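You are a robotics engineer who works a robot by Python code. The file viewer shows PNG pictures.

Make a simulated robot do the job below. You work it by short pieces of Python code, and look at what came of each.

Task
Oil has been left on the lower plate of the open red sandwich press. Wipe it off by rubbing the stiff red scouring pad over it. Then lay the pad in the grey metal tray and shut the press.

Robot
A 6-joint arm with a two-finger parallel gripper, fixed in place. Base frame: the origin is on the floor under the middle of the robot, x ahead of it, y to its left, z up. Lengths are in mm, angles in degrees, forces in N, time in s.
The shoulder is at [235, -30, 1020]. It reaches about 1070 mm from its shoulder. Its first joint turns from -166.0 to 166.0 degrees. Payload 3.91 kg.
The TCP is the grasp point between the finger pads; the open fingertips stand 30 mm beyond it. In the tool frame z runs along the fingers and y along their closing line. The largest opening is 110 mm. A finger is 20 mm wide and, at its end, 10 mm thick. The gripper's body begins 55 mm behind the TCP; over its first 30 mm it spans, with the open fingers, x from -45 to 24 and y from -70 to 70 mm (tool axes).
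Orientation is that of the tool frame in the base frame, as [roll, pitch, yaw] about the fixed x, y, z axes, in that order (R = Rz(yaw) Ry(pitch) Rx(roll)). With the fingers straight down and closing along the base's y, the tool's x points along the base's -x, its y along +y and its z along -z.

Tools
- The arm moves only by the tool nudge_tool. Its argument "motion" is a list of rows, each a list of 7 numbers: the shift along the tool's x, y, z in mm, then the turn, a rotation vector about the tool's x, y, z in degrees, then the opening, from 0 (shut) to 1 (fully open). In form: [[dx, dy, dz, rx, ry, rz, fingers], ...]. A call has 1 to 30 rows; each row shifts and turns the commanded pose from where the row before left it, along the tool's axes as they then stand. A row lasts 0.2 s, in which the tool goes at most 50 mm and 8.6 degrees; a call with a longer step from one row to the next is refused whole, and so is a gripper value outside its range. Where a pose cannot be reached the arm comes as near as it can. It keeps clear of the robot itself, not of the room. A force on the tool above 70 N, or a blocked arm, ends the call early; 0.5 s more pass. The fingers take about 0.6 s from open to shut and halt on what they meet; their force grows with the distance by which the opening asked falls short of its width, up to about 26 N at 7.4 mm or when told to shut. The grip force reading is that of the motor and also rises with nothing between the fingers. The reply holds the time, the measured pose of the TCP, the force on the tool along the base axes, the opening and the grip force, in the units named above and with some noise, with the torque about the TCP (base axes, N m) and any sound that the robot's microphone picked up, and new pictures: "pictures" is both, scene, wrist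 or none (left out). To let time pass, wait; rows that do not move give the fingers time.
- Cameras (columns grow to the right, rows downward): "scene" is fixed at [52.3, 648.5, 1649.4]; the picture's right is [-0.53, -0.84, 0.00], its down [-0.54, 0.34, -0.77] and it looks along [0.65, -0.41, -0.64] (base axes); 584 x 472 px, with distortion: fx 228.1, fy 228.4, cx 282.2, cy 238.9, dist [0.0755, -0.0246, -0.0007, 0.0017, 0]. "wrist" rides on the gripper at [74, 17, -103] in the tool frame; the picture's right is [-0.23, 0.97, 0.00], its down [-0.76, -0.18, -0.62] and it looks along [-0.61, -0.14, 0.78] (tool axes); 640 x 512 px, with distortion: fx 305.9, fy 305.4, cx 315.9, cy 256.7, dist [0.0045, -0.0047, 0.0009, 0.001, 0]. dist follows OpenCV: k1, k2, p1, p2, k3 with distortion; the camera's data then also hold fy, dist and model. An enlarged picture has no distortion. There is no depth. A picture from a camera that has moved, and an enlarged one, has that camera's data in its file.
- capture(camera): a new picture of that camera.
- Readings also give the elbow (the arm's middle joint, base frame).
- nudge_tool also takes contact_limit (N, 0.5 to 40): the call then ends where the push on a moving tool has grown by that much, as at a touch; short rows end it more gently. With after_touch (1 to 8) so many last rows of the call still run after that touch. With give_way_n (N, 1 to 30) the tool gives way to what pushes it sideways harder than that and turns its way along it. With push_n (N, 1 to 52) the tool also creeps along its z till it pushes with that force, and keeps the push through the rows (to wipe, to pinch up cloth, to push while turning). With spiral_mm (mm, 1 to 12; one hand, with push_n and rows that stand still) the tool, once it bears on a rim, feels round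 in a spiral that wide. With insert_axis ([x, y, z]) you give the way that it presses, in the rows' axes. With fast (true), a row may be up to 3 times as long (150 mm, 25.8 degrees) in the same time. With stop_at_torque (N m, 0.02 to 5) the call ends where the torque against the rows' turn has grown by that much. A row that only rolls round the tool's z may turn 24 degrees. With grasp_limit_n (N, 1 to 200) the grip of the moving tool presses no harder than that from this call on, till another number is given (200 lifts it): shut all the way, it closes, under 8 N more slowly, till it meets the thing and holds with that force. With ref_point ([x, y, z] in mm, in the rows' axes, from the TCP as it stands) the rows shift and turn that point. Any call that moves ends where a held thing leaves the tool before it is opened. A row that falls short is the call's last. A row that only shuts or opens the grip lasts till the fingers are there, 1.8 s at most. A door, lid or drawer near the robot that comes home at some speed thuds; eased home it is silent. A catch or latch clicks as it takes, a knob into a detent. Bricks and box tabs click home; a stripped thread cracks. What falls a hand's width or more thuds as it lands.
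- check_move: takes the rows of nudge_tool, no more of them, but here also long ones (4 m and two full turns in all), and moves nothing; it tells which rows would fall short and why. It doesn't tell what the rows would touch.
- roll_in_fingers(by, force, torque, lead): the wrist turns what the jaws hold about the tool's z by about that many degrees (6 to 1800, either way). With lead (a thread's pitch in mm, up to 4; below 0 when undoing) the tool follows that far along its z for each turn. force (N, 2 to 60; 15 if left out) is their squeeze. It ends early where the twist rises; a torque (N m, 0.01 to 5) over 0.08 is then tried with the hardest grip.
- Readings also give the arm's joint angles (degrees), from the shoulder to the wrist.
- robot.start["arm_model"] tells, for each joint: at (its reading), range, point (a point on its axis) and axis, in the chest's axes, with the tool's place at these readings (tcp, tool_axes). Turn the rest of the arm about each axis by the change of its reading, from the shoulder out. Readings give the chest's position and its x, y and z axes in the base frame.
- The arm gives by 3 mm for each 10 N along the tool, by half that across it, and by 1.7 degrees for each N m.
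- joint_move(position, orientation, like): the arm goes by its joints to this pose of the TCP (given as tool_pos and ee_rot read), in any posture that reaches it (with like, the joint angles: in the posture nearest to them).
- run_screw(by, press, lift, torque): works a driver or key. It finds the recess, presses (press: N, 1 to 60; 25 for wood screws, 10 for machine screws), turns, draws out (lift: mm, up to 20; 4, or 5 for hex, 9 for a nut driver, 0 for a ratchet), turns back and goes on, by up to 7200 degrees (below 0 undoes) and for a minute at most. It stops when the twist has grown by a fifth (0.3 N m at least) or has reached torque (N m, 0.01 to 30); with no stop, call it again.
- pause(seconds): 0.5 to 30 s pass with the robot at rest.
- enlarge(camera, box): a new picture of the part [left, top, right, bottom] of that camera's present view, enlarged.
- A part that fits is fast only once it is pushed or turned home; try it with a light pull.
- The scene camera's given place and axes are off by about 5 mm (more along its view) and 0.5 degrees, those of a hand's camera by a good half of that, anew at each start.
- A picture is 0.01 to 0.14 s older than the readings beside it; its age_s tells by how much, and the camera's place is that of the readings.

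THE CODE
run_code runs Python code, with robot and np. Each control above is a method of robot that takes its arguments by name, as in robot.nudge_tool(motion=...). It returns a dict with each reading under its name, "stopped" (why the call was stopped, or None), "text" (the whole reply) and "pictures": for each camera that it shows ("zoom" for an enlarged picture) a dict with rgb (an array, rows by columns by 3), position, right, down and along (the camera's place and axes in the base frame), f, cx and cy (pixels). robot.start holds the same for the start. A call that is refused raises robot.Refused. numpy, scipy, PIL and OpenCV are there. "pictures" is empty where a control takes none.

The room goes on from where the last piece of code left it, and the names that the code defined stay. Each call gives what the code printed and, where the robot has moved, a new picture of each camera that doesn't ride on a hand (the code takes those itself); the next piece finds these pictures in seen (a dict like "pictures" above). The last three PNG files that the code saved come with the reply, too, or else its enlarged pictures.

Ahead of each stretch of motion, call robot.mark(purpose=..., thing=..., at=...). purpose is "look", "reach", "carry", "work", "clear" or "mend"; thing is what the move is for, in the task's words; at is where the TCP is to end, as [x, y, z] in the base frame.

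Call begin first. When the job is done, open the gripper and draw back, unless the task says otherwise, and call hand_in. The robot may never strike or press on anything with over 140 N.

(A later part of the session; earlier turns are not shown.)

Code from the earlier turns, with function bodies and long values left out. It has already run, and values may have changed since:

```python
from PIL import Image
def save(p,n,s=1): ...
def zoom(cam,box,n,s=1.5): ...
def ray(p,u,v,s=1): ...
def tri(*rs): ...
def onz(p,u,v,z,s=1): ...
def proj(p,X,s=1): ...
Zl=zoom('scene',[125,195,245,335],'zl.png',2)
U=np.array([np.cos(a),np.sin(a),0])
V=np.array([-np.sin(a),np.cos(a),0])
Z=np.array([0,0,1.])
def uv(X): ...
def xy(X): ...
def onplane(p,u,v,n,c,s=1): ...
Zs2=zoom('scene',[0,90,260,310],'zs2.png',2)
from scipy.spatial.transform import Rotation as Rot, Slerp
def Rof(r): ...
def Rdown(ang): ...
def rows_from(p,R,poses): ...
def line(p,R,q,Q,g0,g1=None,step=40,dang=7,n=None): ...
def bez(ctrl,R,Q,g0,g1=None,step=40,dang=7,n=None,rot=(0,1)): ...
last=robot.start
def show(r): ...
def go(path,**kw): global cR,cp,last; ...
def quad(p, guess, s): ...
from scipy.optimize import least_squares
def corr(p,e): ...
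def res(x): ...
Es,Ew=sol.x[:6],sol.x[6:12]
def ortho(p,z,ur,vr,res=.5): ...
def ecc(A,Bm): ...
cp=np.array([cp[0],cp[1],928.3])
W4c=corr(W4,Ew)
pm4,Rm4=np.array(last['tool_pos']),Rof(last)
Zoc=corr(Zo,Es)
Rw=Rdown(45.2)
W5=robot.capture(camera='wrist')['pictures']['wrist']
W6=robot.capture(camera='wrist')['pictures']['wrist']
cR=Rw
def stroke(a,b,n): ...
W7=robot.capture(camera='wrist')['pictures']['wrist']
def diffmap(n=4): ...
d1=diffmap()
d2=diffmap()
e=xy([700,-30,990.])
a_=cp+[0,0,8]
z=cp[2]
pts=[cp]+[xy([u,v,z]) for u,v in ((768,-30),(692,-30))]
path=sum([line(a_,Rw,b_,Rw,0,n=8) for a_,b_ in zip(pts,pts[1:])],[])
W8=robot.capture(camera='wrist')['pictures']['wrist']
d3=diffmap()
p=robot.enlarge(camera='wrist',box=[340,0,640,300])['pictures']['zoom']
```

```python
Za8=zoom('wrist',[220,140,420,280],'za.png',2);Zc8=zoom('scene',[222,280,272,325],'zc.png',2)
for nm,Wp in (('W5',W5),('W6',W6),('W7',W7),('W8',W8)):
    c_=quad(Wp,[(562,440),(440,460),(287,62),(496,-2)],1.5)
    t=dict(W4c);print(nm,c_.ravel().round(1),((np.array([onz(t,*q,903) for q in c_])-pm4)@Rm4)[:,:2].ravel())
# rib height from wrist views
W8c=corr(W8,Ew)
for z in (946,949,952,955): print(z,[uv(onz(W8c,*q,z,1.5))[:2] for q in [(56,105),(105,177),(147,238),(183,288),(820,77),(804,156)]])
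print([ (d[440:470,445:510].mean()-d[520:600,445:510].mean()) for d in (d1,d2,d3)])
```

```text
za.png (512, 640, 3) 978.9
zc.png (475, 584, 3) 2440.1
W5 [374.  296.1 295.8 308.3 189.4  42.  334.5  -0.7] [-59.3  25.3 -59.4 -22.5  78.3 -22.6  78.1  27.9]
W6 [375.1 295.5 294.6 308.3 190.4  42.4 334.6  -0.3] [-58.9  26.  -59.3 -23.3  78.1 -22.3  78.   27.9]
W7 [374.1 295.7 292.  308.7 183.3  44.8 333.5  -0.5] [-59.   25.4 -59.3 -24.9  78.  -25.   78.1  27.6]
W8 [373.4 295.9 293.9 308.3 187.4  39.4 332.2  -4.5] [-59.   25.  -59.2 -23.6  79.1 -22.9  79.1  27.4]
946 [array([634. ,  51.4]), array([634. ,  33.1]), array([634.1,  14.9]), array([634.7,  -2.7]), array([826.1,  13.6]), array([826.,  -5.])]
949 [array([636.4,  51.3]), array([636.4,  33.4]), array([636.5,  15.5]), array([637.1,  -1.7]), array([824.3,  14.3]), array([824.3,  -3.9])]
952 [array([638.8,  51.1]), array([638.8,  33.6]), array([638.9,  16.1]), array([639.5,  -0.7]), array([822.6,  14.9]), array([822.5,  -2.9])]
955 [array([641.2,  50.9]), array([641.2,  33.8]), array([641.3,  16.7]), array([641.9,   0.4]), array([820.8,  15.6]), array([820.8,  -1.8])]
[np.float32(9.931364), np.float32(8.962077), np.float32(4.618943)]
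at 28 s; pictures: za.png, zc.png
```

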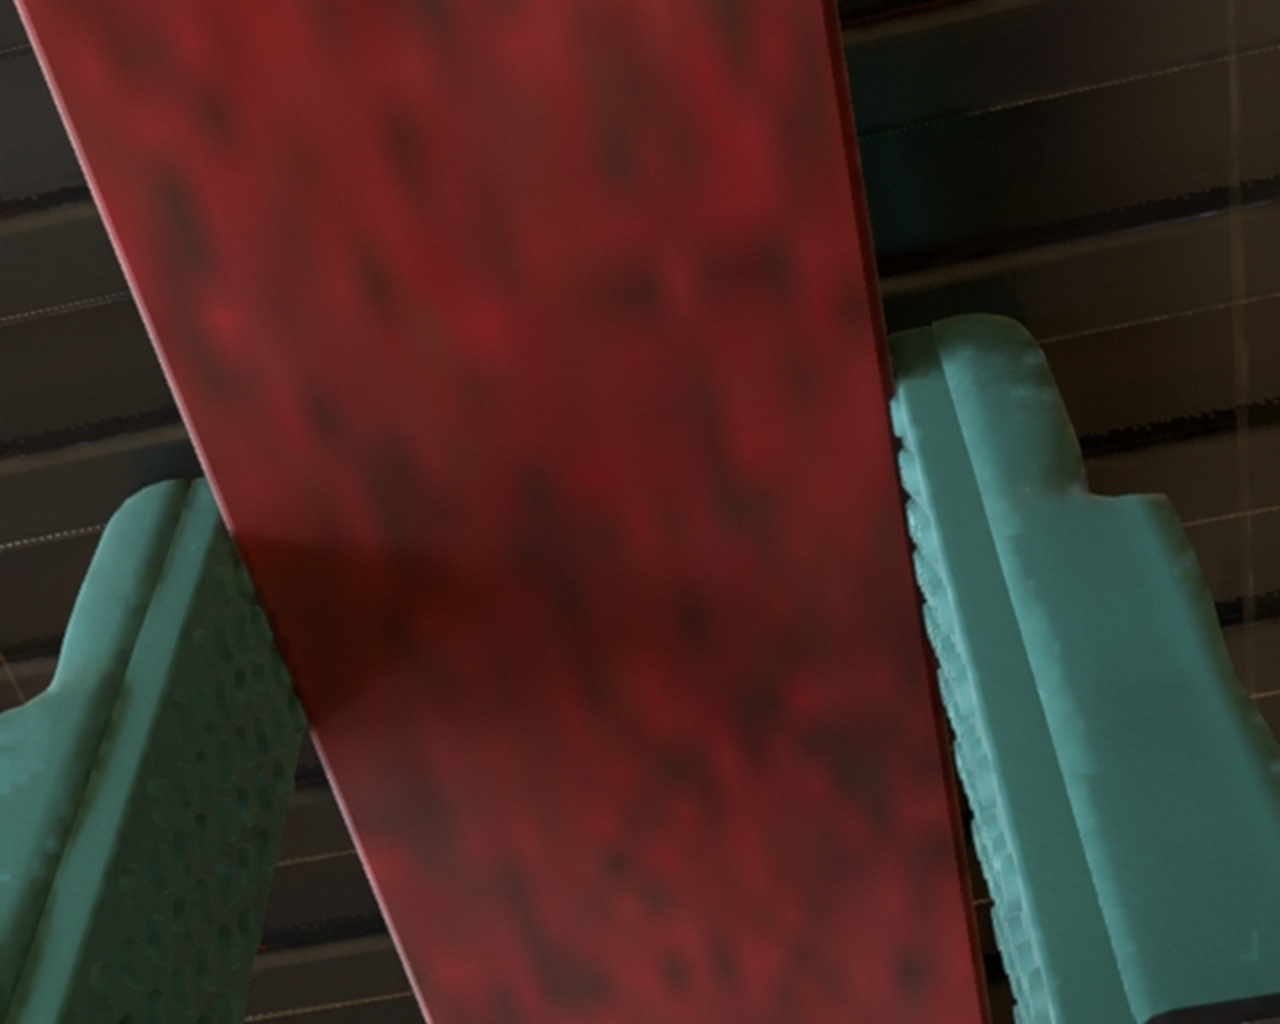

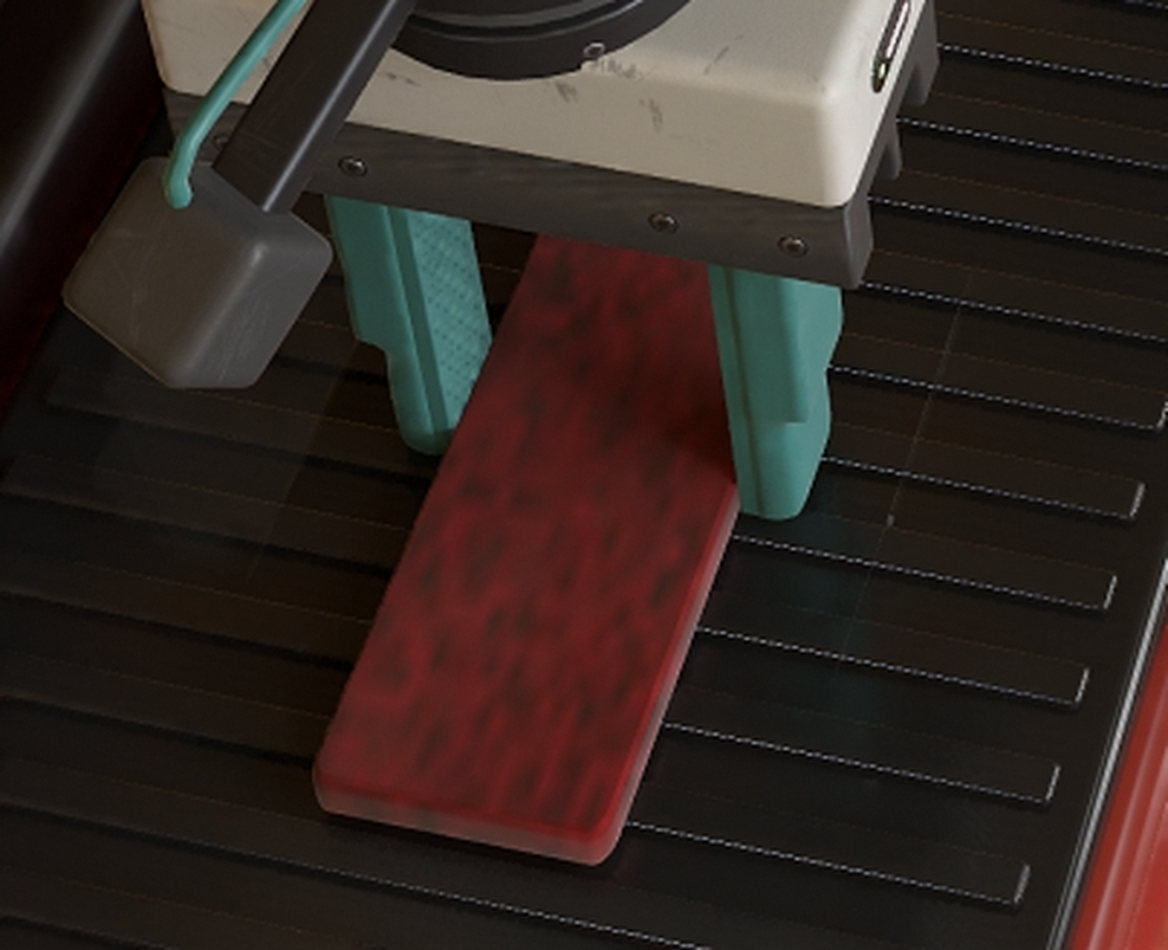

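```python
cR=Rw
z=cp[2];pts=[cp]+[xy([u,v,z]) for u,v in ((686,-30),(768,-30),(686,-30),(768,-30),(686,-30))]
path=sum([line(a_,Rw,b_,Rw,0,step=14) for a_,b_ in zip(pts,pts[1:])],[])
print(len(path))
robot.mark(purpose='work',thing='oil on the lower plate of the sandwich press',at=pts[-1].tolist())
r=go(path,push_n=5,contact_limit=38)
def inspect():
    d=diffmap()
    p=robot.enlarge(camera='wrist',box=[100,0,640,320])['pictures']['zoom'];Image.fromarray(np.clip(p['rgb']*2.5,0,255).astype(np.uint8)).resize((1280,1024),Image.LANCZOS).save('wz.png')
    print(uv(last['tool_pos']),d[440:470,445:510].mean()-d[520:600,445:510].mean());return d
d4=inspect()
```

```text
27
{'clock': 43.3, 'tool_pos': [505.9, 466.7, 984.1], 'ee_rot': [-179.9, 0.1, 135.1], 'contact_force': [3.3, 1.1, 4.5], 'torque': [0.03, 0.04, 0.0], 'opening': 48.8, 'grasp_force': 24.4, 'joint angles': [-61.4, 21.0, 0.0, 104.8, -0.1, 54.2, 106.3], 'stopped': None}
["joints allow a turn about the tool's z of: [60.0, -270.0]", 'stops so far: 1, the hardest at 107 N']
[687.6 -30.1 984.1] -1.0581824
at 43 s; pictures: scene, diff.png, wz.png
```

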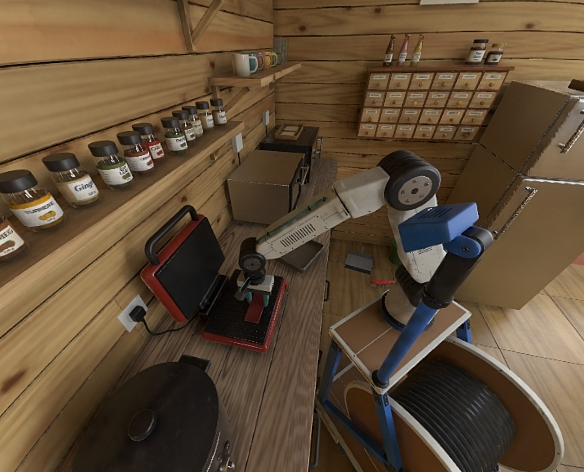

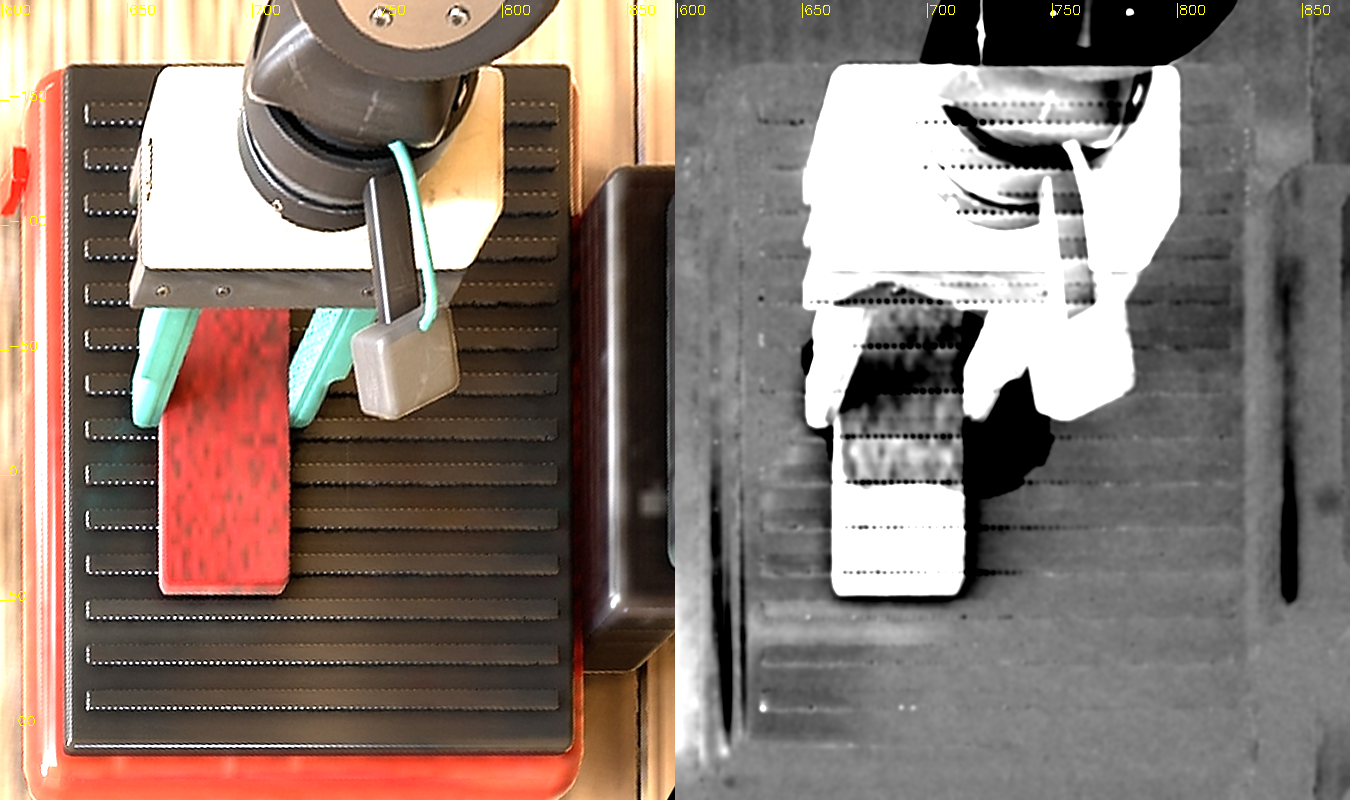

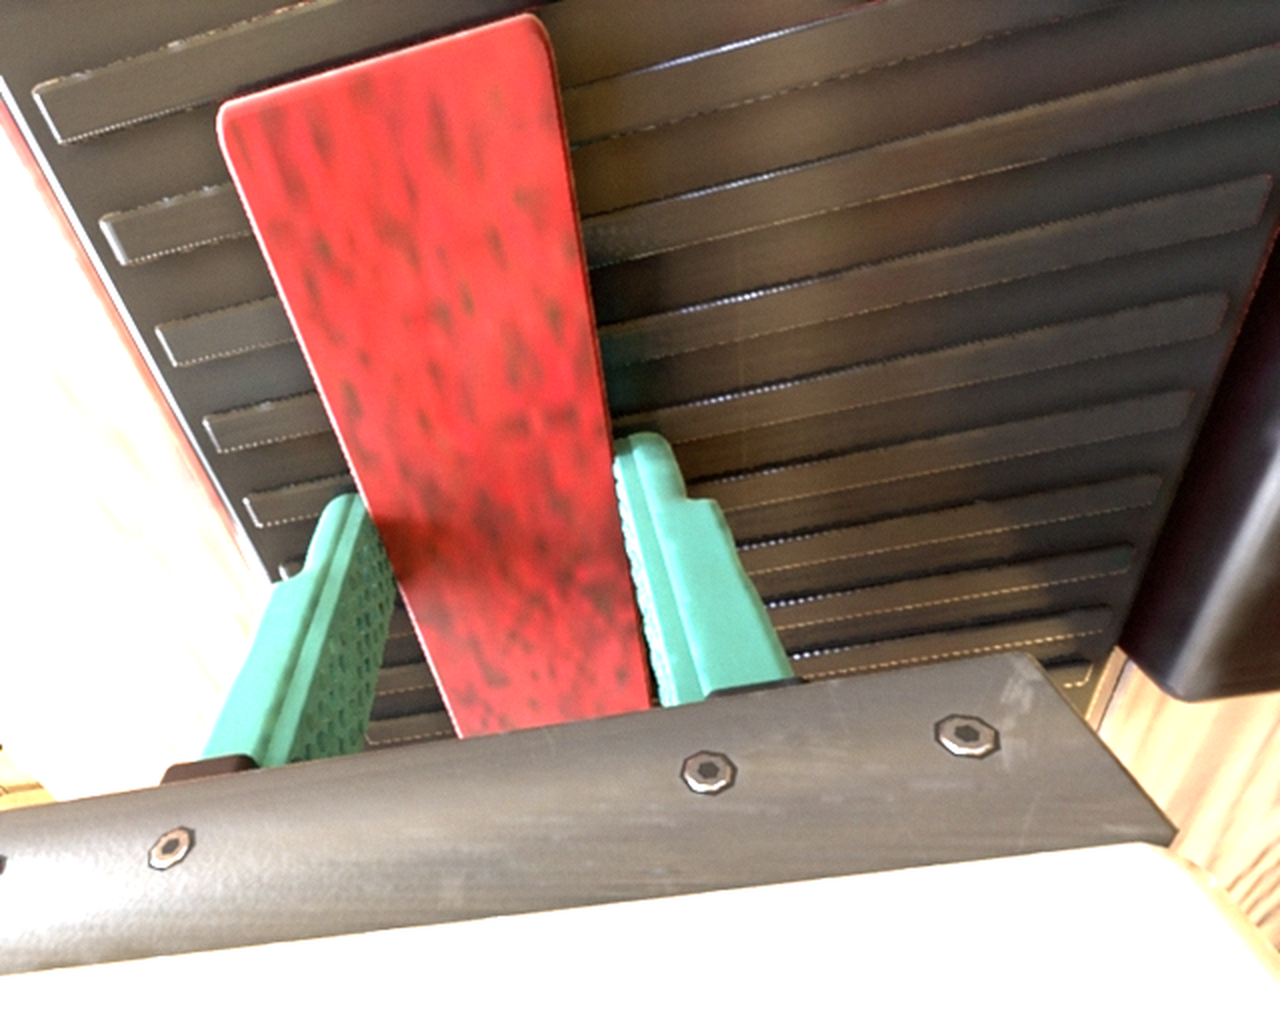

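```python
cp[2]=982.7
Rt=Rdown(21.8);tc=np.array([688.,166,938])-Rt[:,0]*3
path=bez([cp,cp+[0,0,80],tc+[0,0,110],tc+[0,0,100],tc],cR,Rt,0,step=35,rot=(.1,.8))
print(np.array([uv(p[0]) for p in path]))
robot.mark(purpose='carry',thing='red scouring pad',at=[tc[0],tc[1],929])
r=go(path)
W9=robot.capture(camera='wrist')['pictures']['wrist'];save(W9,'w9.png',1.5)
d5=diffmap()
Zo2=zoom('scene',[195,260,300,355],'zo2.png',2)
```

```text
[[ 685.3  -32.8  993.9]
 [ 681.3  -48.9 1010. ]
 [ 674.   -78.7 1023. ]
 [ 666.2 -110.3 1030.9]
 [ 658.4 -142.4 1035.9]
 [ 650.4 -174.7 1038.9]
 [ 642.4 -207.2 1040.2]
 [ 634.4 -239.7 1039.9]
 [ 626.5 -272.  1037.7]
 [ 618.6 -304.2 1032.8]
 [ 610.9 -335.2 1023.2]
 [ 604.5 -361.4 1003.9]
 [ 601.7 -372.7  973.1]
 [ 601.4 -373.9  949.7]
 [ 601.4 -374.   938. ]]
{'clock': 46.6, 'tool_pos': [689.7, 163.6, 937.1], 'ee_rot': [180.0, -0.1, 111.9], 'contact_force': [0.5, 0.0, 0.3], 'torque': [0.02, -0.02, -0.02], 'opening': 48.8, 'grasp_force': 24.6, 'joint angles': [-23.0, 16.7, 0.0, 118.8, 0.1, 44.4, 91.0], 'stopped': None}
["joints allow a turn about the tool's z of: [80.0, -260.0]", 'stops so far: 1, the hardest at 107 N']
zo2.png (475, 584, 3) 1163.7
at 47 s; pictures: scene, w9.png, diff.png, zo2.png
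```

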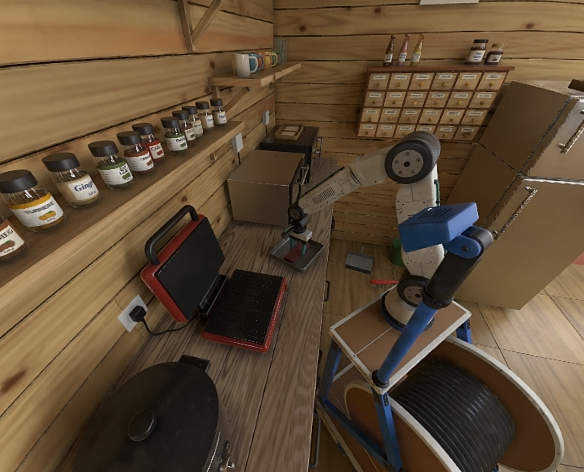

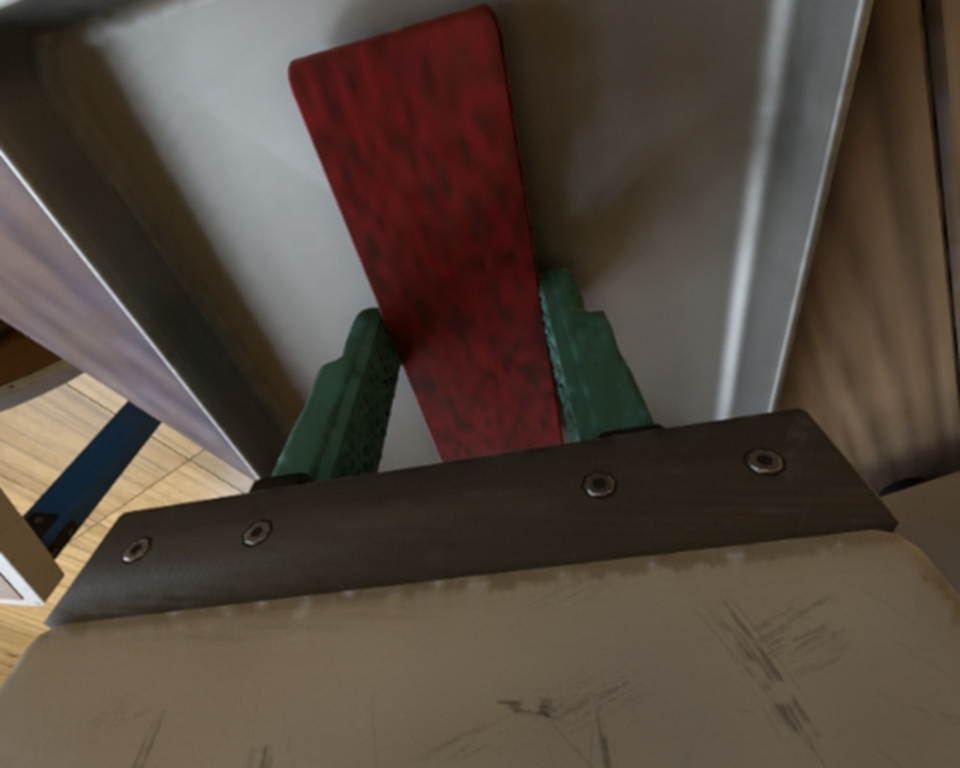

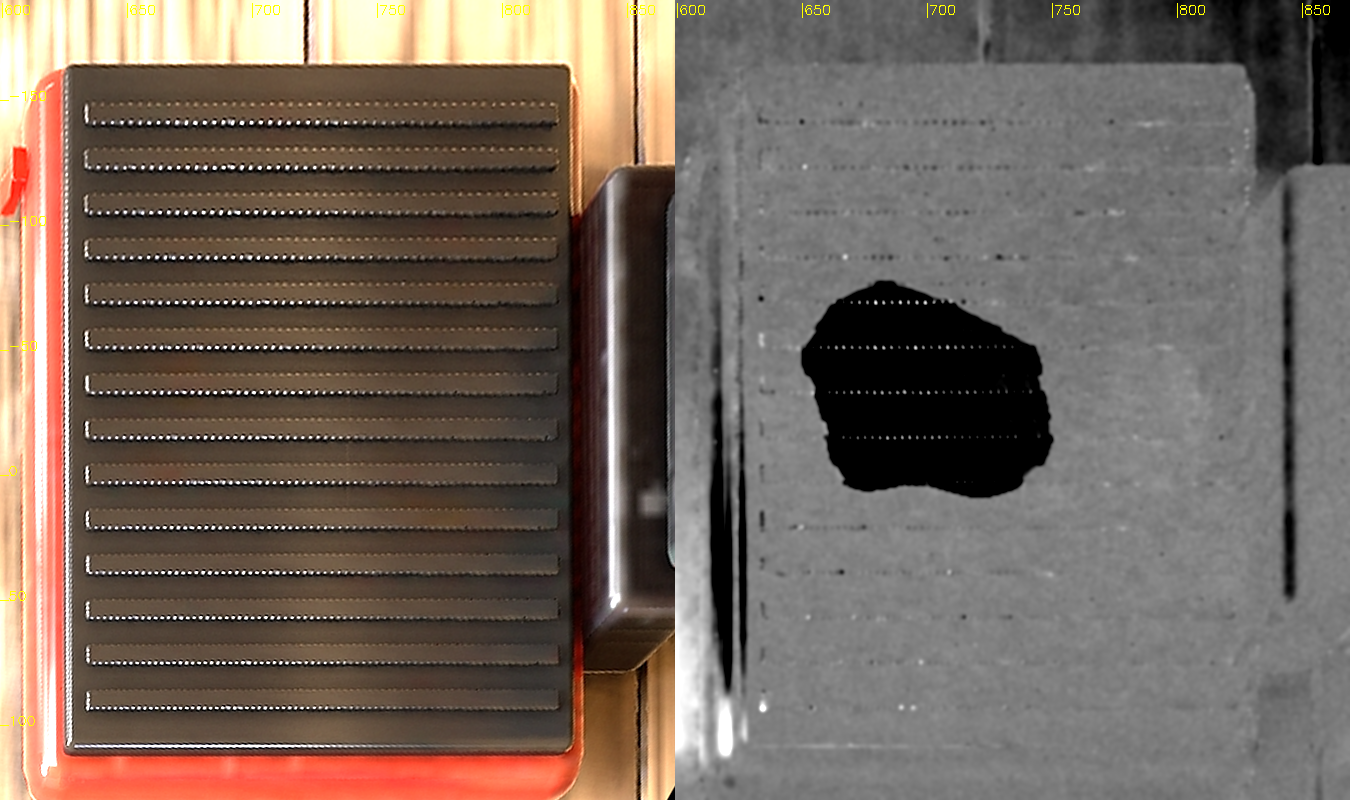

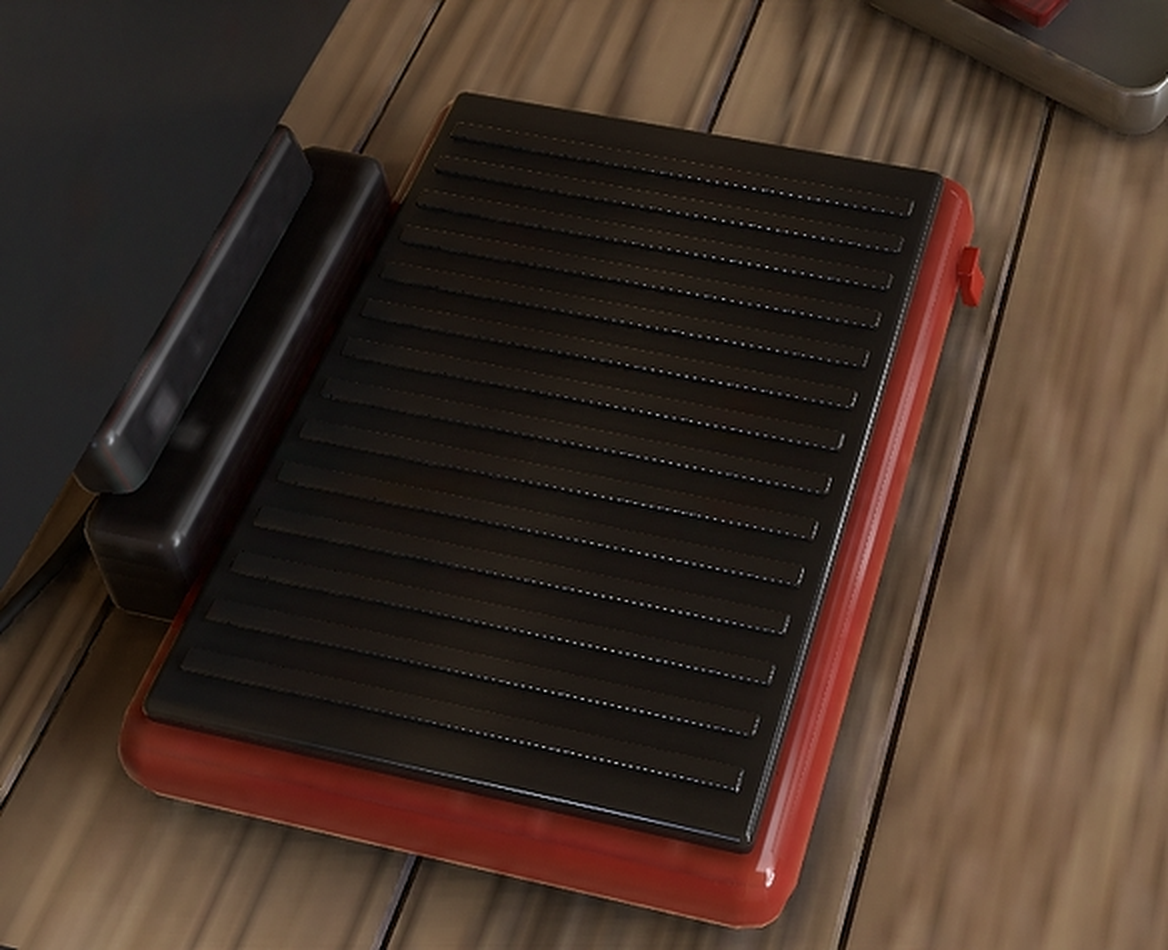

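```python
r=go(line(cp,cR,cp-[0,0,14],cR,0,n=7),contact_limit=3)
cR=Rt
robot.mark(purpose='clear',thing='red scouring pad',at=(cp+[0,0,60]).tolist())
r=go([(cp,cR,1)])
W10=robot.capture(camera='wrist')['pictures']['wrist'];save(W10,'w10.png',1.5)
Zh=zoom('scene',[135,198,215,280],'zh.png',2)
Zt2=zoom('scene',[255,215,345,290],'zt.png')
```

```text
{'clock': 48.2, 'tool_pos': [689.5, 164.4, 929.9], 'ee_rot': [180.0, 0.0, 111.9], 'contact_force': [1.0, 0.8, -0.1], 'torque': [0.05, -0.01, 0.0], 'opening': 48.8, 'grasp_force': 25.1, 'joint angles': [-23.1, 17.4, 0.0, 119.1, 0.0, 43.4, 91.2], 'stopped': "stopped in row 6: the force on the tool changed by as much as was asked; the commanded pose now lies on the row's line, as far along as the tool got"}
["joints allow a turn about the tool's z of: [80.0, -260.0]", 'stops so far: 1, the hardest at 107 N', "stopped in row 6: the force on the tool changed by as much as was asked; the commanded pose now lies on the row's line, as far along as the tool got"]
{'clock': 49.5, 'tool_pos': [689.8, 164.5, 929.9], 'ee_rot': [180.0, 0.0, 111.9], 'contact_force': [-0.3, -0.4, -0.8], 'torque': [0.01, -0.03, -0.01], 'opening': 109.6, 'grasp_force': 0.0, 'joint angles': [-23.1, 17.5, 0.0, 119.1, 0.0, 43.5, 91.1], 'stopped': None}
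['mean force: [0.05, -0.22, 0.64]', "joints allow a turn about the tool's z of: [80.0, -260.0]", 'stops so far: 1, the hardest at 107 N']
zh.png (475, 584, 3) 1333.4
zt.png (475, 584, 3) 1449.3
at 49 s; pictures: scene, w10.png, zh.png, zt.png
```

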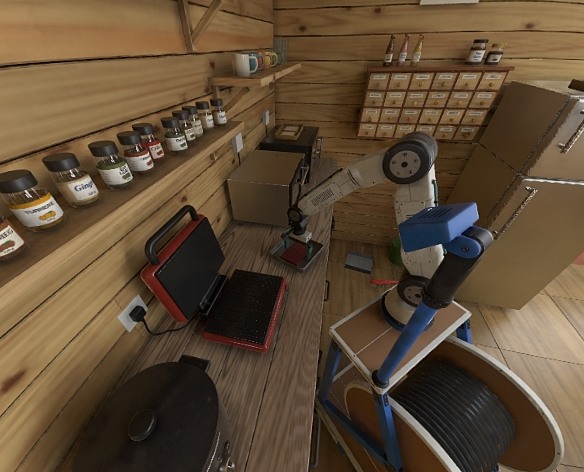

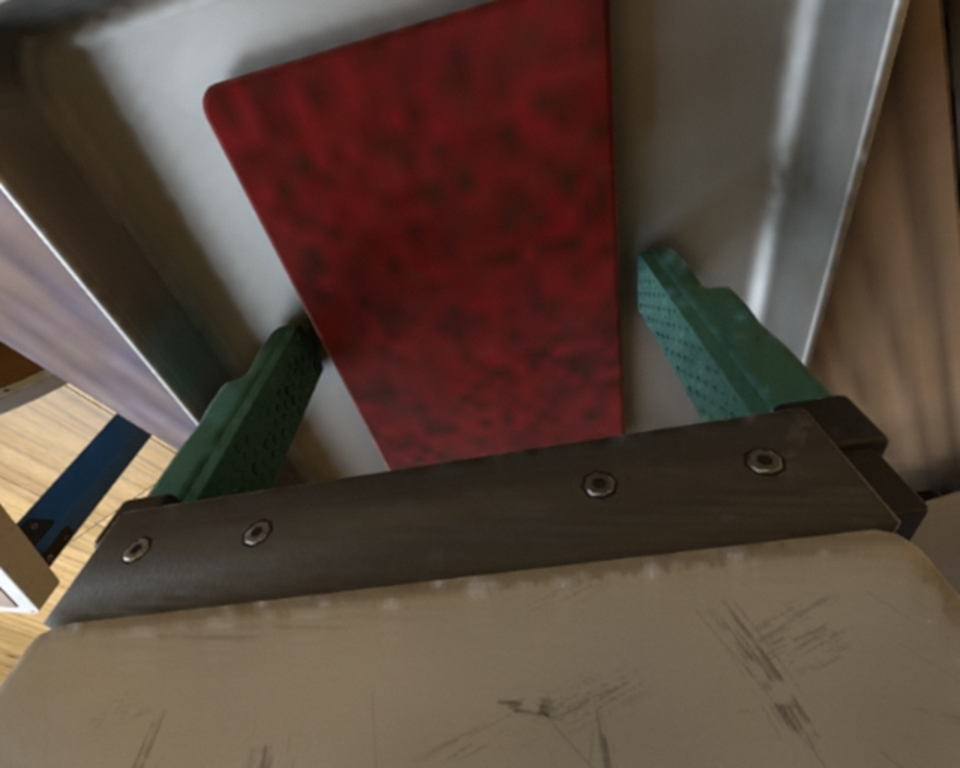

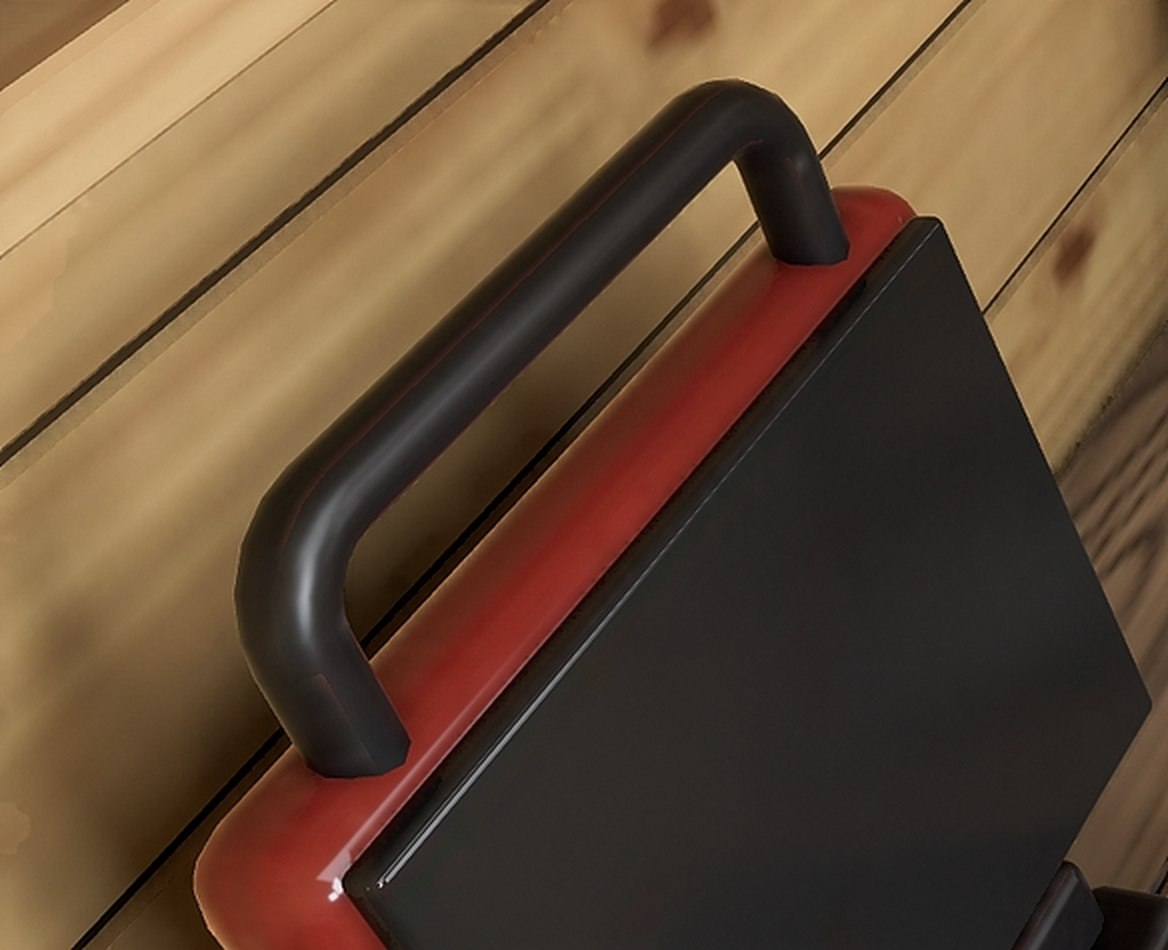

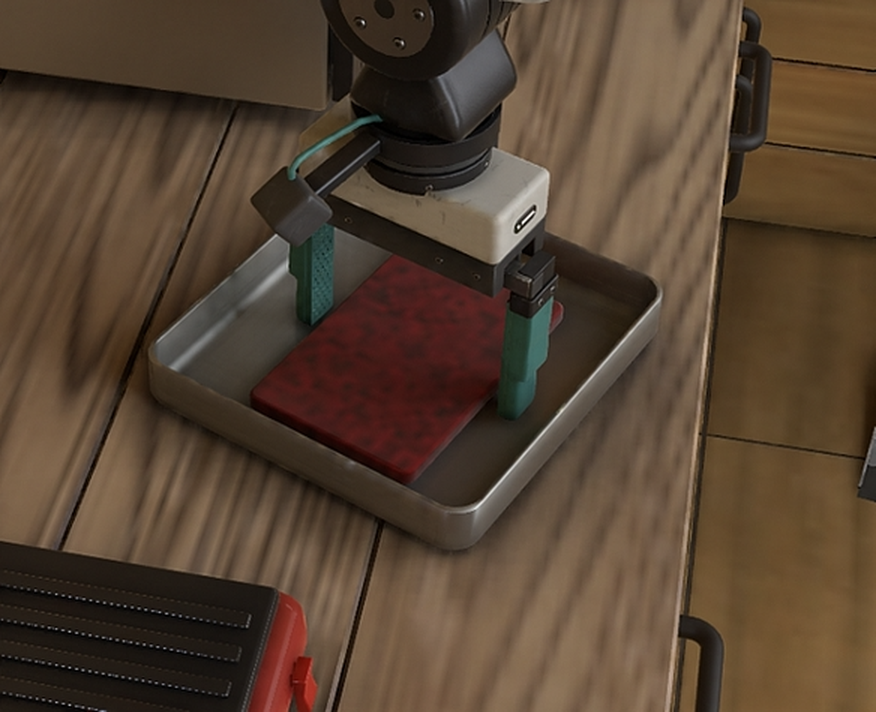

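```python
Zhc=corr(Zh,Es);Zlc=corr(Zl,Es);vc=-29.3
def sym(p,qa,qb,s):
    o,d=ray(p,*qa,s);o2,d2=ray(p,*qb,s);o,d,o2,d2=map(uv,(o,d,o2,d2))
    o2[1]=2*vc-o2[1];d2[1]*=-1;return tri((o,d),(o2,d2))
print('leg base',sym(Zhc,(352,742),(811,248),2))
print('leg top',sym(Zhc,(292,610),(773,142),2))
print('bar ends',sym(Zhc,(345,484),(712,128),2))
print('plate top',sym(Zhc,(368,896),(938,218),2))
print('plate bottom',sym(Zlc,(601,842),(847,435),2))
print('lower plate back',sym(Zoc,(142,710),(459,92),2),'front',sym(Zoc,(750,845),(942,174),2))
print('hinge block front top',sym(Zoc,(176,540),(375,158),2))
print('upper block front top',sym(Zoc,(110,440),(288,127),2),'front bottom',sym(Zoc,(135,490),(314,175),2))
for zz in (1250,1260,1270): print([uv(onz(Zhc,*q,zz,2)) for q in [(520,303),(620,213)]])
```

```text
leg base (array([ 923.9,   74.9, 1206.9]), [1.7, 1.7])
leg top (array([ 924.7,   72.4, 1245.6]), [2.5, 2.5])
bar ends (array([ 922.6,   48.2, 1264.3]), [0.9, 0.9])
plate top (array([ 901.4,  108.4, 1197.3]), [0.2, 0.2])
plate bottom (array([ 866.8,  107.4, 1000.5]), [1.5, 1.5])
lower plate back (array([829.5, 107.9, 946.8]), [0.1, 0.1]) front (array([626.7, 107.8, 947.3]), [0.1, 0.1])
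hinge block front top (array([841.2,  56.1, 960.7]), [0.7, 0.7])
upper block front top (array([865.8,  41.5, 988.9]), [0.5, 0.5]) front bottom (array([861.7,  42.5, 961.9]), [0.6, 0.6])
[array([ 941.3,  -39.8, 1250. ]), array([ 938.8,  -82. , 1250. ])]
[array([ 930.3,  -28.2, 1260. ]), array([ 927.9,  -69.4, 1260. ])]
[array([ 919.3,  -16.7, 1270. ]), array([ 916.9,  -56.8, 1270. ])]
at 49 s; pictures: none, as the robot has not moved
```

```python
am=robot.start['arm_model'];ch=np.array(robot.start['chest position'])
def fk(q):
    R=np.eye(3);t=np.zeros(3);pts=[]
    for i in range(7):
        a_=np.array(am['axis'][i]);p=np.array(am['point'][i]);pts.append(R@p+t+ch)
        Ri=Rot.from_rotvec(a_*np.radians(q[i]-am['at'][i])).as_matrix();t=t+R@(p-Ri@p);R=R@Ri
    return R@np.array(am['tcp'])+t+ch,R@np.array(am['tool_axes']).T,pts
def ik(p,R,q0):
    f=lambda q:np.r_[fk(q)[0]-p,Rot.from_matrix(fk(q)[1].T@R).as_rotvec()*300,(q-q0)*1e-3]
    return least_squares(f,q0).x
def Rp(th):
    t=np.radians(th);z=U*np.cos(t)-Z*np.sin(t);return np.stack([V,np.cross(z,V),z],1)
bar=xy([925.5,vc,1263.5]);H=np.array([867.9,959.8]);th0=17
pre=bar-Rp(th0)[:,2]*75
up=cp+[0,0,35]
path=line(cp,cR,cp+[0,0,12],cR,1,n=1)+[(up,cR,1)]
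b=bez([up,up+[0,0,200],pre-Rp(th0)[:,2]*150,pre],cR,Rp(th0),1,step=42,rot=(.08,.92))
path+=[(p,R,max(.55,1-.06*i)) for i,(p,R,_) in enumerate(b)][1:]
def arc(bar,H,f,th1=42,tot=100):
    d=uv(bar)[[0,2]]-H;r_=np.linalg.norm(d);a0=np.arctan2(d[1],d[0]);a_=a0+np.radians(tot)*f
    return xy([H[0]+r_*np.cos(a_),uv(bar)[1],H[1]+r_*np.sin(a_)]),Rp(th0+(th1-th0)*min(f,1))
full=path+[(bar,Rp(th0),.55)]+[(*arc(bar,H,f),0) for f in np.linspace(.125,1,8)]
q=np.array(last['joint angles'])
for p,R,g_ in full:
    q=ik(p,R,q);top=max((p+R@np.array([x,y,z]) for x in(-45,24) for y in (-72,72) for z in(-55,-115)),key=lambda a:a[2]);print(uv(p),q,round(g_,2),uv(top))
print(len(full),robot.check_move(motion=rows_from(cp,cR,full))['text'])
print('shelf',[uv(onplane(corr(Zs2,Es),*q_,U,1018,2)) for q_ in [(275,452)]],uv(onz(corr(Zs2,Es),0,870,1420,2)),uv(onplane(corr(Zs2,Es),0,935,U,872,2)))
```

```text
[ 602.5 -373.4  941.9] [-23.2  16.3  -0.  118.7  -0.   45.   91.4] 1.0 [ 518.5 -386.1 1056.9]
[ 602.5 -373.4  964.9] [-23.2  14.4  -0.  117.6  -0.   48.   91.4] 1 [ 518.5 -386.1 1079.9]
[ 604.1 -368.6 1006.4] [-23.8  11.2  -0.  115.4  -0.   53.4  92. ] 0.94 [ 520.1 -381.3 1121.4]
[ 608.3 -356.1 1044. ] [-25.    6.6  -0.  115.7   1.   52.9  91.3] 0.88 [ 674.2 -359.  1164.9]
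[ 614.8 -337.9 1078.8] [-26.9   2.2  -0.  116.2   1.9  51.   91.1] 0.82 [ 668.4 -336.6 1205.7]
[ 623.1 -315.6 1110.8] [-29.5  -1.5  -0.  116.5   2.3  48.7  91.9] 0.76 [ 663.9 -310.3 1242.3]
[ 633.2 -290.5 1140.1] [-32.8  -4.5  -0.  116.5   2.   45.8  93.7] 0.7 [ 660.5 -281.5 1274.8]
[ 644.7 -263.3 1166.9] [-36.5  -6.8  -0.  116.3   0.7  42.5  96.4] 0.64 [ 658.3 -251.  1303.4]
[ 657.8 -234.8 1191.4] [-40.5  -8.3  -0.  115.9  -2.   38.7 100.3] 0.58 [ 657.4 -219.5 1328.4]
[ 672.4 -205.2 1213.9] [-44.7  -9.   -0.  115.2  -6.2  34.6 105.5] 0.55 [ 658.1 -187.3 1349.8]
[ 688.7 -175.  1234.2] [-48.9  -8.9  -0.  114.2 -12.5  30.3 112.3] 0.55 [ 660.5 -155.  1367.6]
[ 707.  -144.7 1252.4] [-53.   -8.   -0.  113.  -21.4  26.2 121.1] 0.55 [ 665.3 -122.9 1381.9]
[ 727.8 -114.5 1268.2] [-56.6  -6.2  -0.  111.4 -33.6  22.4 132.8] 0.55 [ 672.9  -91.5 1392.5]
[ 751.8  -85.4 1281.1] [-59.6  -3.6  -0.  109.3 -49.8  19.3 148.1] 0.55 [ 684.2  -61.6 1398.7]
[ 780.1  -58.8 1289.9] [-61.8  -0.1  -0.  106.9 -70.5  17.3 167.4] 0.55 [ 700.6  -34.7 1399.8]
[ 813.9  -38.1 1292.4] [-62.8   4.5  -0.  103.6 -90.8  16.8 186.2] 0.55 [ 724.9  -83.1 1394.9]
[ 840.3  -30.3 1289. ] [-62.7   8.1  -0.   99.6 -89.9  16.7 185.1] 0.55 [ 751.4  -75.3 1391.4]
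[ 853.8  -29.3 1285.4] [-62.4  10.   -0.   97.8 -90.   16.4 185.2] 0.55 [ 764.9  -74.3 1387.9]
[ 925.5  -29.3 1263.5] [-60.4  19.6  -0.   87.7 -89.   14.5 183.5] 0.55 [ 836.6  -74.3 1366. ]
[ 858.4  -29.3 1268.8] [-62.1  11.1  -0.   97.1 -80.5  16.1 176.1] 0 [ 775.2  -74.3 1375.9]
[ 791.8  -29.3 1259.4] [-64.3   3.4  -0.  106.4 -75.7  18.1 172.8] 0 [ 714.5  -74.3 1370.9]
[ 728.7  -29.3 1235.8] [-66.8  -3.2  -0.  115.6 -74.2  20.1 173.2] 0 [ 657.7  -74.3 1351.4]
[ 672.3  -29.3 1199.1] [-69.6  -8.2  -0.  124.3 -75.5  21.8 177. ] 0 [ 607.6  -74.3 1318.4]
[ 625.1  -29.3 1151.1] [-72.4 -11.1  -0.  132.5 -79.8  23.1 184.4] 0 [ 567.1  -74.3 1273.8]
[ 589.5  -29.3 1094. ] [-74.8 -10.9  -0.  139.6 -88.   23.7 196.2] 0 [ 538.2  -74.3 1219.7]
[ 567.   -29.3 1030.6] [ -76.3   -6.8   -0.   145.1 -101.2   24.2  212.9] 0 [ 522.7  -74.3 1158.8]
[558.8 -29.3 963.8] [ -76.4    1.3   -0.   148.  -118.    25.9  232.7] 0 [ 521.5  -74.3 1094.2]
27 would fall short: row 16, 17, 18, 19, 20, 23, 24, 25, 26, 27 (row 16: joint 6 at its end (1 is at the shoulder); short by 20.0 mm and 3.0 degrees; no clear posture reaches the last pose from here; it does with the tool turned by [-11.0, 11.0, 0.0] degrees about the base axes)
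shelf [array([1018. ,  118.3, 1421.3])] [ 876.3  329.3 1420. ] [ 872.   341.3 1406.9]
at 49 s; pictures: scene
```

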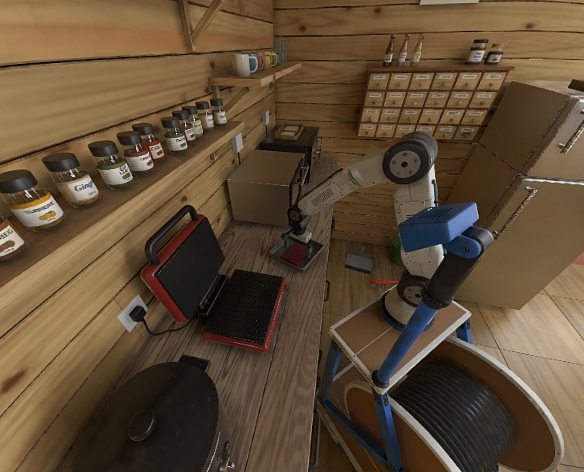

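```python
Fz=Rot.from_euler('z',180,degrees=True).as_matrix()
def Rf(th): return Rp(th)@Fz
def arc(bar,H,f,th1=60,tot=100):
    d=uv(bar)[[0,2]]-H;r_=np.linalg.norm(d);a0=np.arctan2(d[1],d[0]);a_=a0+np.radians(tot)*f
    return xy([H[0]+r_*np.cos(a_),uv(bar)[1],H[1]+r_*np.sin(a_)]),Rf(th0+(th1-th0)*np.clip((f-.1)/.85,0,1))
path=[(cp+[0,0,10],cR,1),(up,cR,1)]
n=25
b=bez([up,up+[0,0,200],pre-Rp(th0)[:,2]*130,pre],cR,Rp(th0),1,n=n+1)[1:]
w=np.ones(n);w[[0,-1]]=.25;w[[1,-2]]=.65;fr=np.cumsum(w)/w.sum()
rv=Rot.from_matrix(cR.T@Rp(th0)).as_rotvec()
for i,((p,_,_),f) in enumerate(zip(b,fr)):
    path.append((p,cR@Rot.from_rotvec(rv*f).as_matrix()@Rot.from_euler('z',-180*f,degrees=True).as_matrix(),max(.55,1-.05*i)))
full=path+[(bar,Rf(th0),.55)]+[(*arc(bar,H,f),0) for f in np.linspace(.125,1,8)]
q=np.array(last['joint angles'])
for p,R,g_ in full:
    q=ik(p,R,q);top=max((p+R@np.array(x) for x in [(x,y,z) for x in(-45,24) for y in (-72,72) for z in(-55,-115)]+[(98,17,-103)]),key=lambda a:a[2]);print(uv(p),q,round(g_,2),uv(top))
rows=rows_from(cp,cR,path);print(len(rows),max(np.linalg.norm(r_[3:6]) for r_ in rows),robot.check_move(motion=rows)['text'])
print(robot.check_move(motion=rows_from(cp,cR,path[::2]+full[len(path):]))['text'])
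```

```text
[ 602.5 -373.4  939.9] [-23.2  16.5  -0.  118.7  -0.   44.8  91.4] 1 [ 518.5 -386.1 1054.9]
[ 602.5 -373.4  964.9] [-23.2  14.4  -0.  117.6  -0.   48.   91.4] 1 [ 518.5 -386.1 1079.9]
[ 603.2 -371.5  990.7] [-23.3  12.   -0.  116.8   0.2  50.5  89.2] 1.0 [ 677.4 -374.9 1106.8]
[ 605.2 -366.4 1014.8] [-23.8   9.4  -0.  116.5   0.6  51.3  83.7] 0.95 [ 675.2 -361.4 1133.4]
[ 608.3 -358.5 1038. ] [-24.6   6.6  -0.  116.7   1.3  50.7  75.3] 0.9 [ 662.  -409.2 1160.3]
[ 612.3 -348.2 1060.1] [-25.7   4.   -0.  116.8   1.9  50.   67.3] 0.85 [ 666.5 -387.1 1186.6]
[ 617.3 -336.1 1081. ] [-27.1   1.6  -0.  116.8   2.3  49.2  59.7] 0.8 [ 669.9 -362.1 1211.4]
[ 623.  -322.5 1100.8] [-28.7  -0.5  -0.  116.7   2.5  48.1  52.5] 0.75 [ 672.  -335.  1234.6]
[ 629.4 -307.7 1119.6] [-30.6  -2.3  -0.  116.5   2.5  46.9  45.6] 0.7 [ 672.7 -306.4 1255.8]
[ 636.5 -292.  1137.2] [-32.7  -3.9  -0.  116.3   2.1  45.5  39.1] 0.65 [ 672.  -276.8 1274.9]
[ 644.1 -275.5 1154. ] [-34.9  -5.2  -0.  115.9   1.3  43.9  32.9] 0.6 [ 670.  -246.8 1291.6]
[ 652.2 -258.3 1169.8] [-37.3  -6.2  -0.  115.5   0.2  42.1  27.1] 0.55 [ 666.9 -216.7 1305.8]
[ 660.9 -240.7 1184.8] [-39.8  -6.9  -0.  115.   -1.5  40.1  21.7] 0.55 [ 663.  -187.2 1317.3]
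[ 670.1 -222.7 1198.9] [-42.3  -7.4  -0.  114.3  -3.6  38.1  16.6] 0.55 [ 658.6 -158.5 1326.1]
[ 679.9 -204.4 1212.3] [-44.9  -7.6  -0.  113.6  -6.2  36.   12. ] 0.55 [ 654.  -131.  1332.2]
[ 690.2 -185.8 1224.9] [-47.4  -7.5  -0.  112.8  -9.5  33.8   7.8] 0.55 [ 646.8 -248.6 1345.8]
[ 701.2 -167.1 1236.8] [-49.9  -7.1  -0.  111.9 -13.4  31.6   4.1] 0.55 [ 659.  -221.9 1361.8]
[ 712.9 -148.4 1247.8] [-52.3  -6.4  -0.  110.9 -18.   29.5   0.9] 0.55 [ 670.3 -193.8 1376.5]
[ 725.4 -129.7 1258. ] [-54.6  -5.4  -0.  109.7 -23.4  27.4  -1.7] 0.55 [ 681.  -164.6 1389.3]
[ 738.9 -111.1 1267.3] [-56.7  -4.2  -0.  108.4 -29.7  25.4  -3.6] 0.55 [ 691.  -134.7 1399.9]
[ 753.4  -92.9 1275.5] [-58.6  -2.6  -0.  107.  -36.8  23.6  -4.8] 0.55 [ 700.8 -104.5 1407.9]
[ 769.3  -75.4 1282.4] [-60.3  -0.8  -0.  105.4 -44.8  21.9  -5.2] 0.55 [ 710.7  -74.7 1412.8]
[ 787.   -58.9 1287.7] [-61.6   1.4  -0.  103.6 -53.9  20.4  -4.8] 0.55 [ 721.3  -46.  1414. ]
[ 806.7  -44.4 1290.7] [-62.5   3.9  -0.  101.7 -64.3  19.   -3.2] 0.55 [ 733.3  -19.8 1410.9]
[ 828.9  -33.7 1290.5] [-62.8   6.8  -0.   99.8 -76.5  17.6  -0.1] 0.55 [ 747.3    2.1 1402.3]
[ 845.5  -29.8 1287.7] [-62.6   8.9  -0.   98.5 -85.9  16.8   3.4] 0.55 [ 758.6   12.7 1392.9]
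[ 853.8  -29.3 1285.4] [-62.4  10.   -0.   97.8 -90.1  16.4   5.2] 0.55 [ 764.9   15.7 1387.9]
[ 925.5  -29.3 1263.5] [-60.4  19.6  -0.   87.7 -89.   14.5   3.5] 0.55 [ 836.6   15.7 1366. ]
[ 858.4  -29.3 1268.8] [-62.2  11.1  -0.   98.1 -90.3  16.1   5.8] 0 [ 771.8   15.7 1373.2]
[ 791.8  -29.3 1259.4] [-64.2   3.5  -0.  105.7 -69.7  18.4 -13.1] 0 [ 717.1   15.7 1372.7]
[ 728.7  -29.3 1235.8] [-66.4  -2.8  -0.  113.2 -56.9  21.8 -23.8] 0 [ 667.    15.7 1356.7]
[ 672.3  -29.3 1199.1] [-68.7  -7.4  -0.  120.4 -49.3  24.8 -28.7] 0 [ 624.3   15.7 1326. ]
[ 625.1  -29.3 1151.1] [-70.7 -10.   -0.  127.1 -44.7  26.4 -30.2] 0 [ 591.4   15.7 1282.5]
[ 589.5  -29.3 1094. ] [-72.1  -9.7  -0.  132.9 -41.9  25.9 -29.9] 0 [ 570.4   15.7 1228.4]
[ 567.   -29.3 1030.6] [-72.4  -6.1  -0.  137.2 -40.3  23.2 -28.9] 0 [ 562.9   15.7 1166.2]
[558.8 -29.3 963.8] [-72.2   0.8  -0.  140.3 -49.1  17.5 -18.5] 0 [ 563.7   15.7 1099.4]
27 9.349229485131973 every row is in reach
every row is in reach
at 49 s; pictures: scene
```

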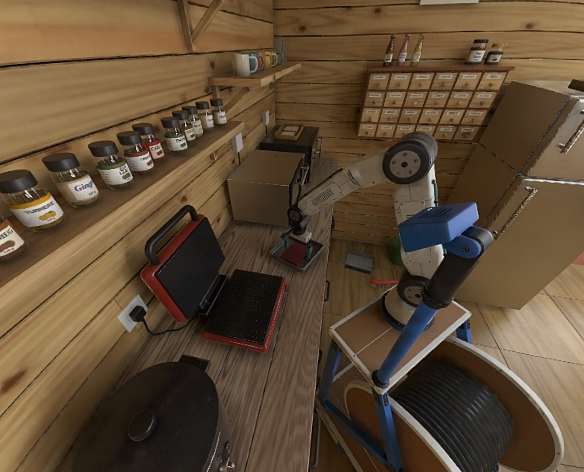

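```python
path=[(cp+[0,0,10],cR,1),(up,cR,1)]
n=28
b=bez([up,up+[0,0,200],pre-Rp(th0)[:,2]*130,pre],cR,Rp(th0),1,n=n+1)[1:]
w=np.ones(n);w[[0,-1]]=.25;w[[1,-2]]=.65;fr=np.cumsum(w)/w.sum()
for i,((p,_,_),f) in enumerate(zip(b,fr)):
    path.append((p,cR@Rot.from_rotvec(rv*f).as_matrix()@Rot.from_euler('z',-180*f,degrees=True).as_matrix(),max(.55,1-.05*i)))
robot.mark(purpose='reach',thing='handle of the sandwich press lid',at=bar.tolist())
r=go(path);print(cp,Rot.from_matrix(cR).as_euler('xyz',degrees=True))
W11=robot.capture(camera='wrist')['pictures']['wrist'];save(W11,'w11.png',2)
Zl2=zoom('scene',[125,130,325,335],'zl.png',2)
```

```text
{'clock': 55.9, 'tool_pos': [620.7, 585.3, 1285.1], 'ee_rot': [-107.1, -0.4, -45.0], 'contact_force': [-0.6, 0.0, -0.6], 'torque': [-0.01, -0.04, -0.01], 'opening': 61.0, 'grasp_force': 0.2, 'joint angles': [-62.5, 10.0, 0.0, 97.7, -89.4, 16.8, 4.4], 'stopped': None}
["joints allow a turn about the tool's z of: [170.0, -180.0]", 'stops so far: 1, the hardest at 107 N']
[ 622.4  585.2 1285.4] [-107.     0.   -44.8]
zl.png (475, 584, 3) 538.0
at 56 s; pictures: scene, w11.png, zl.png
```

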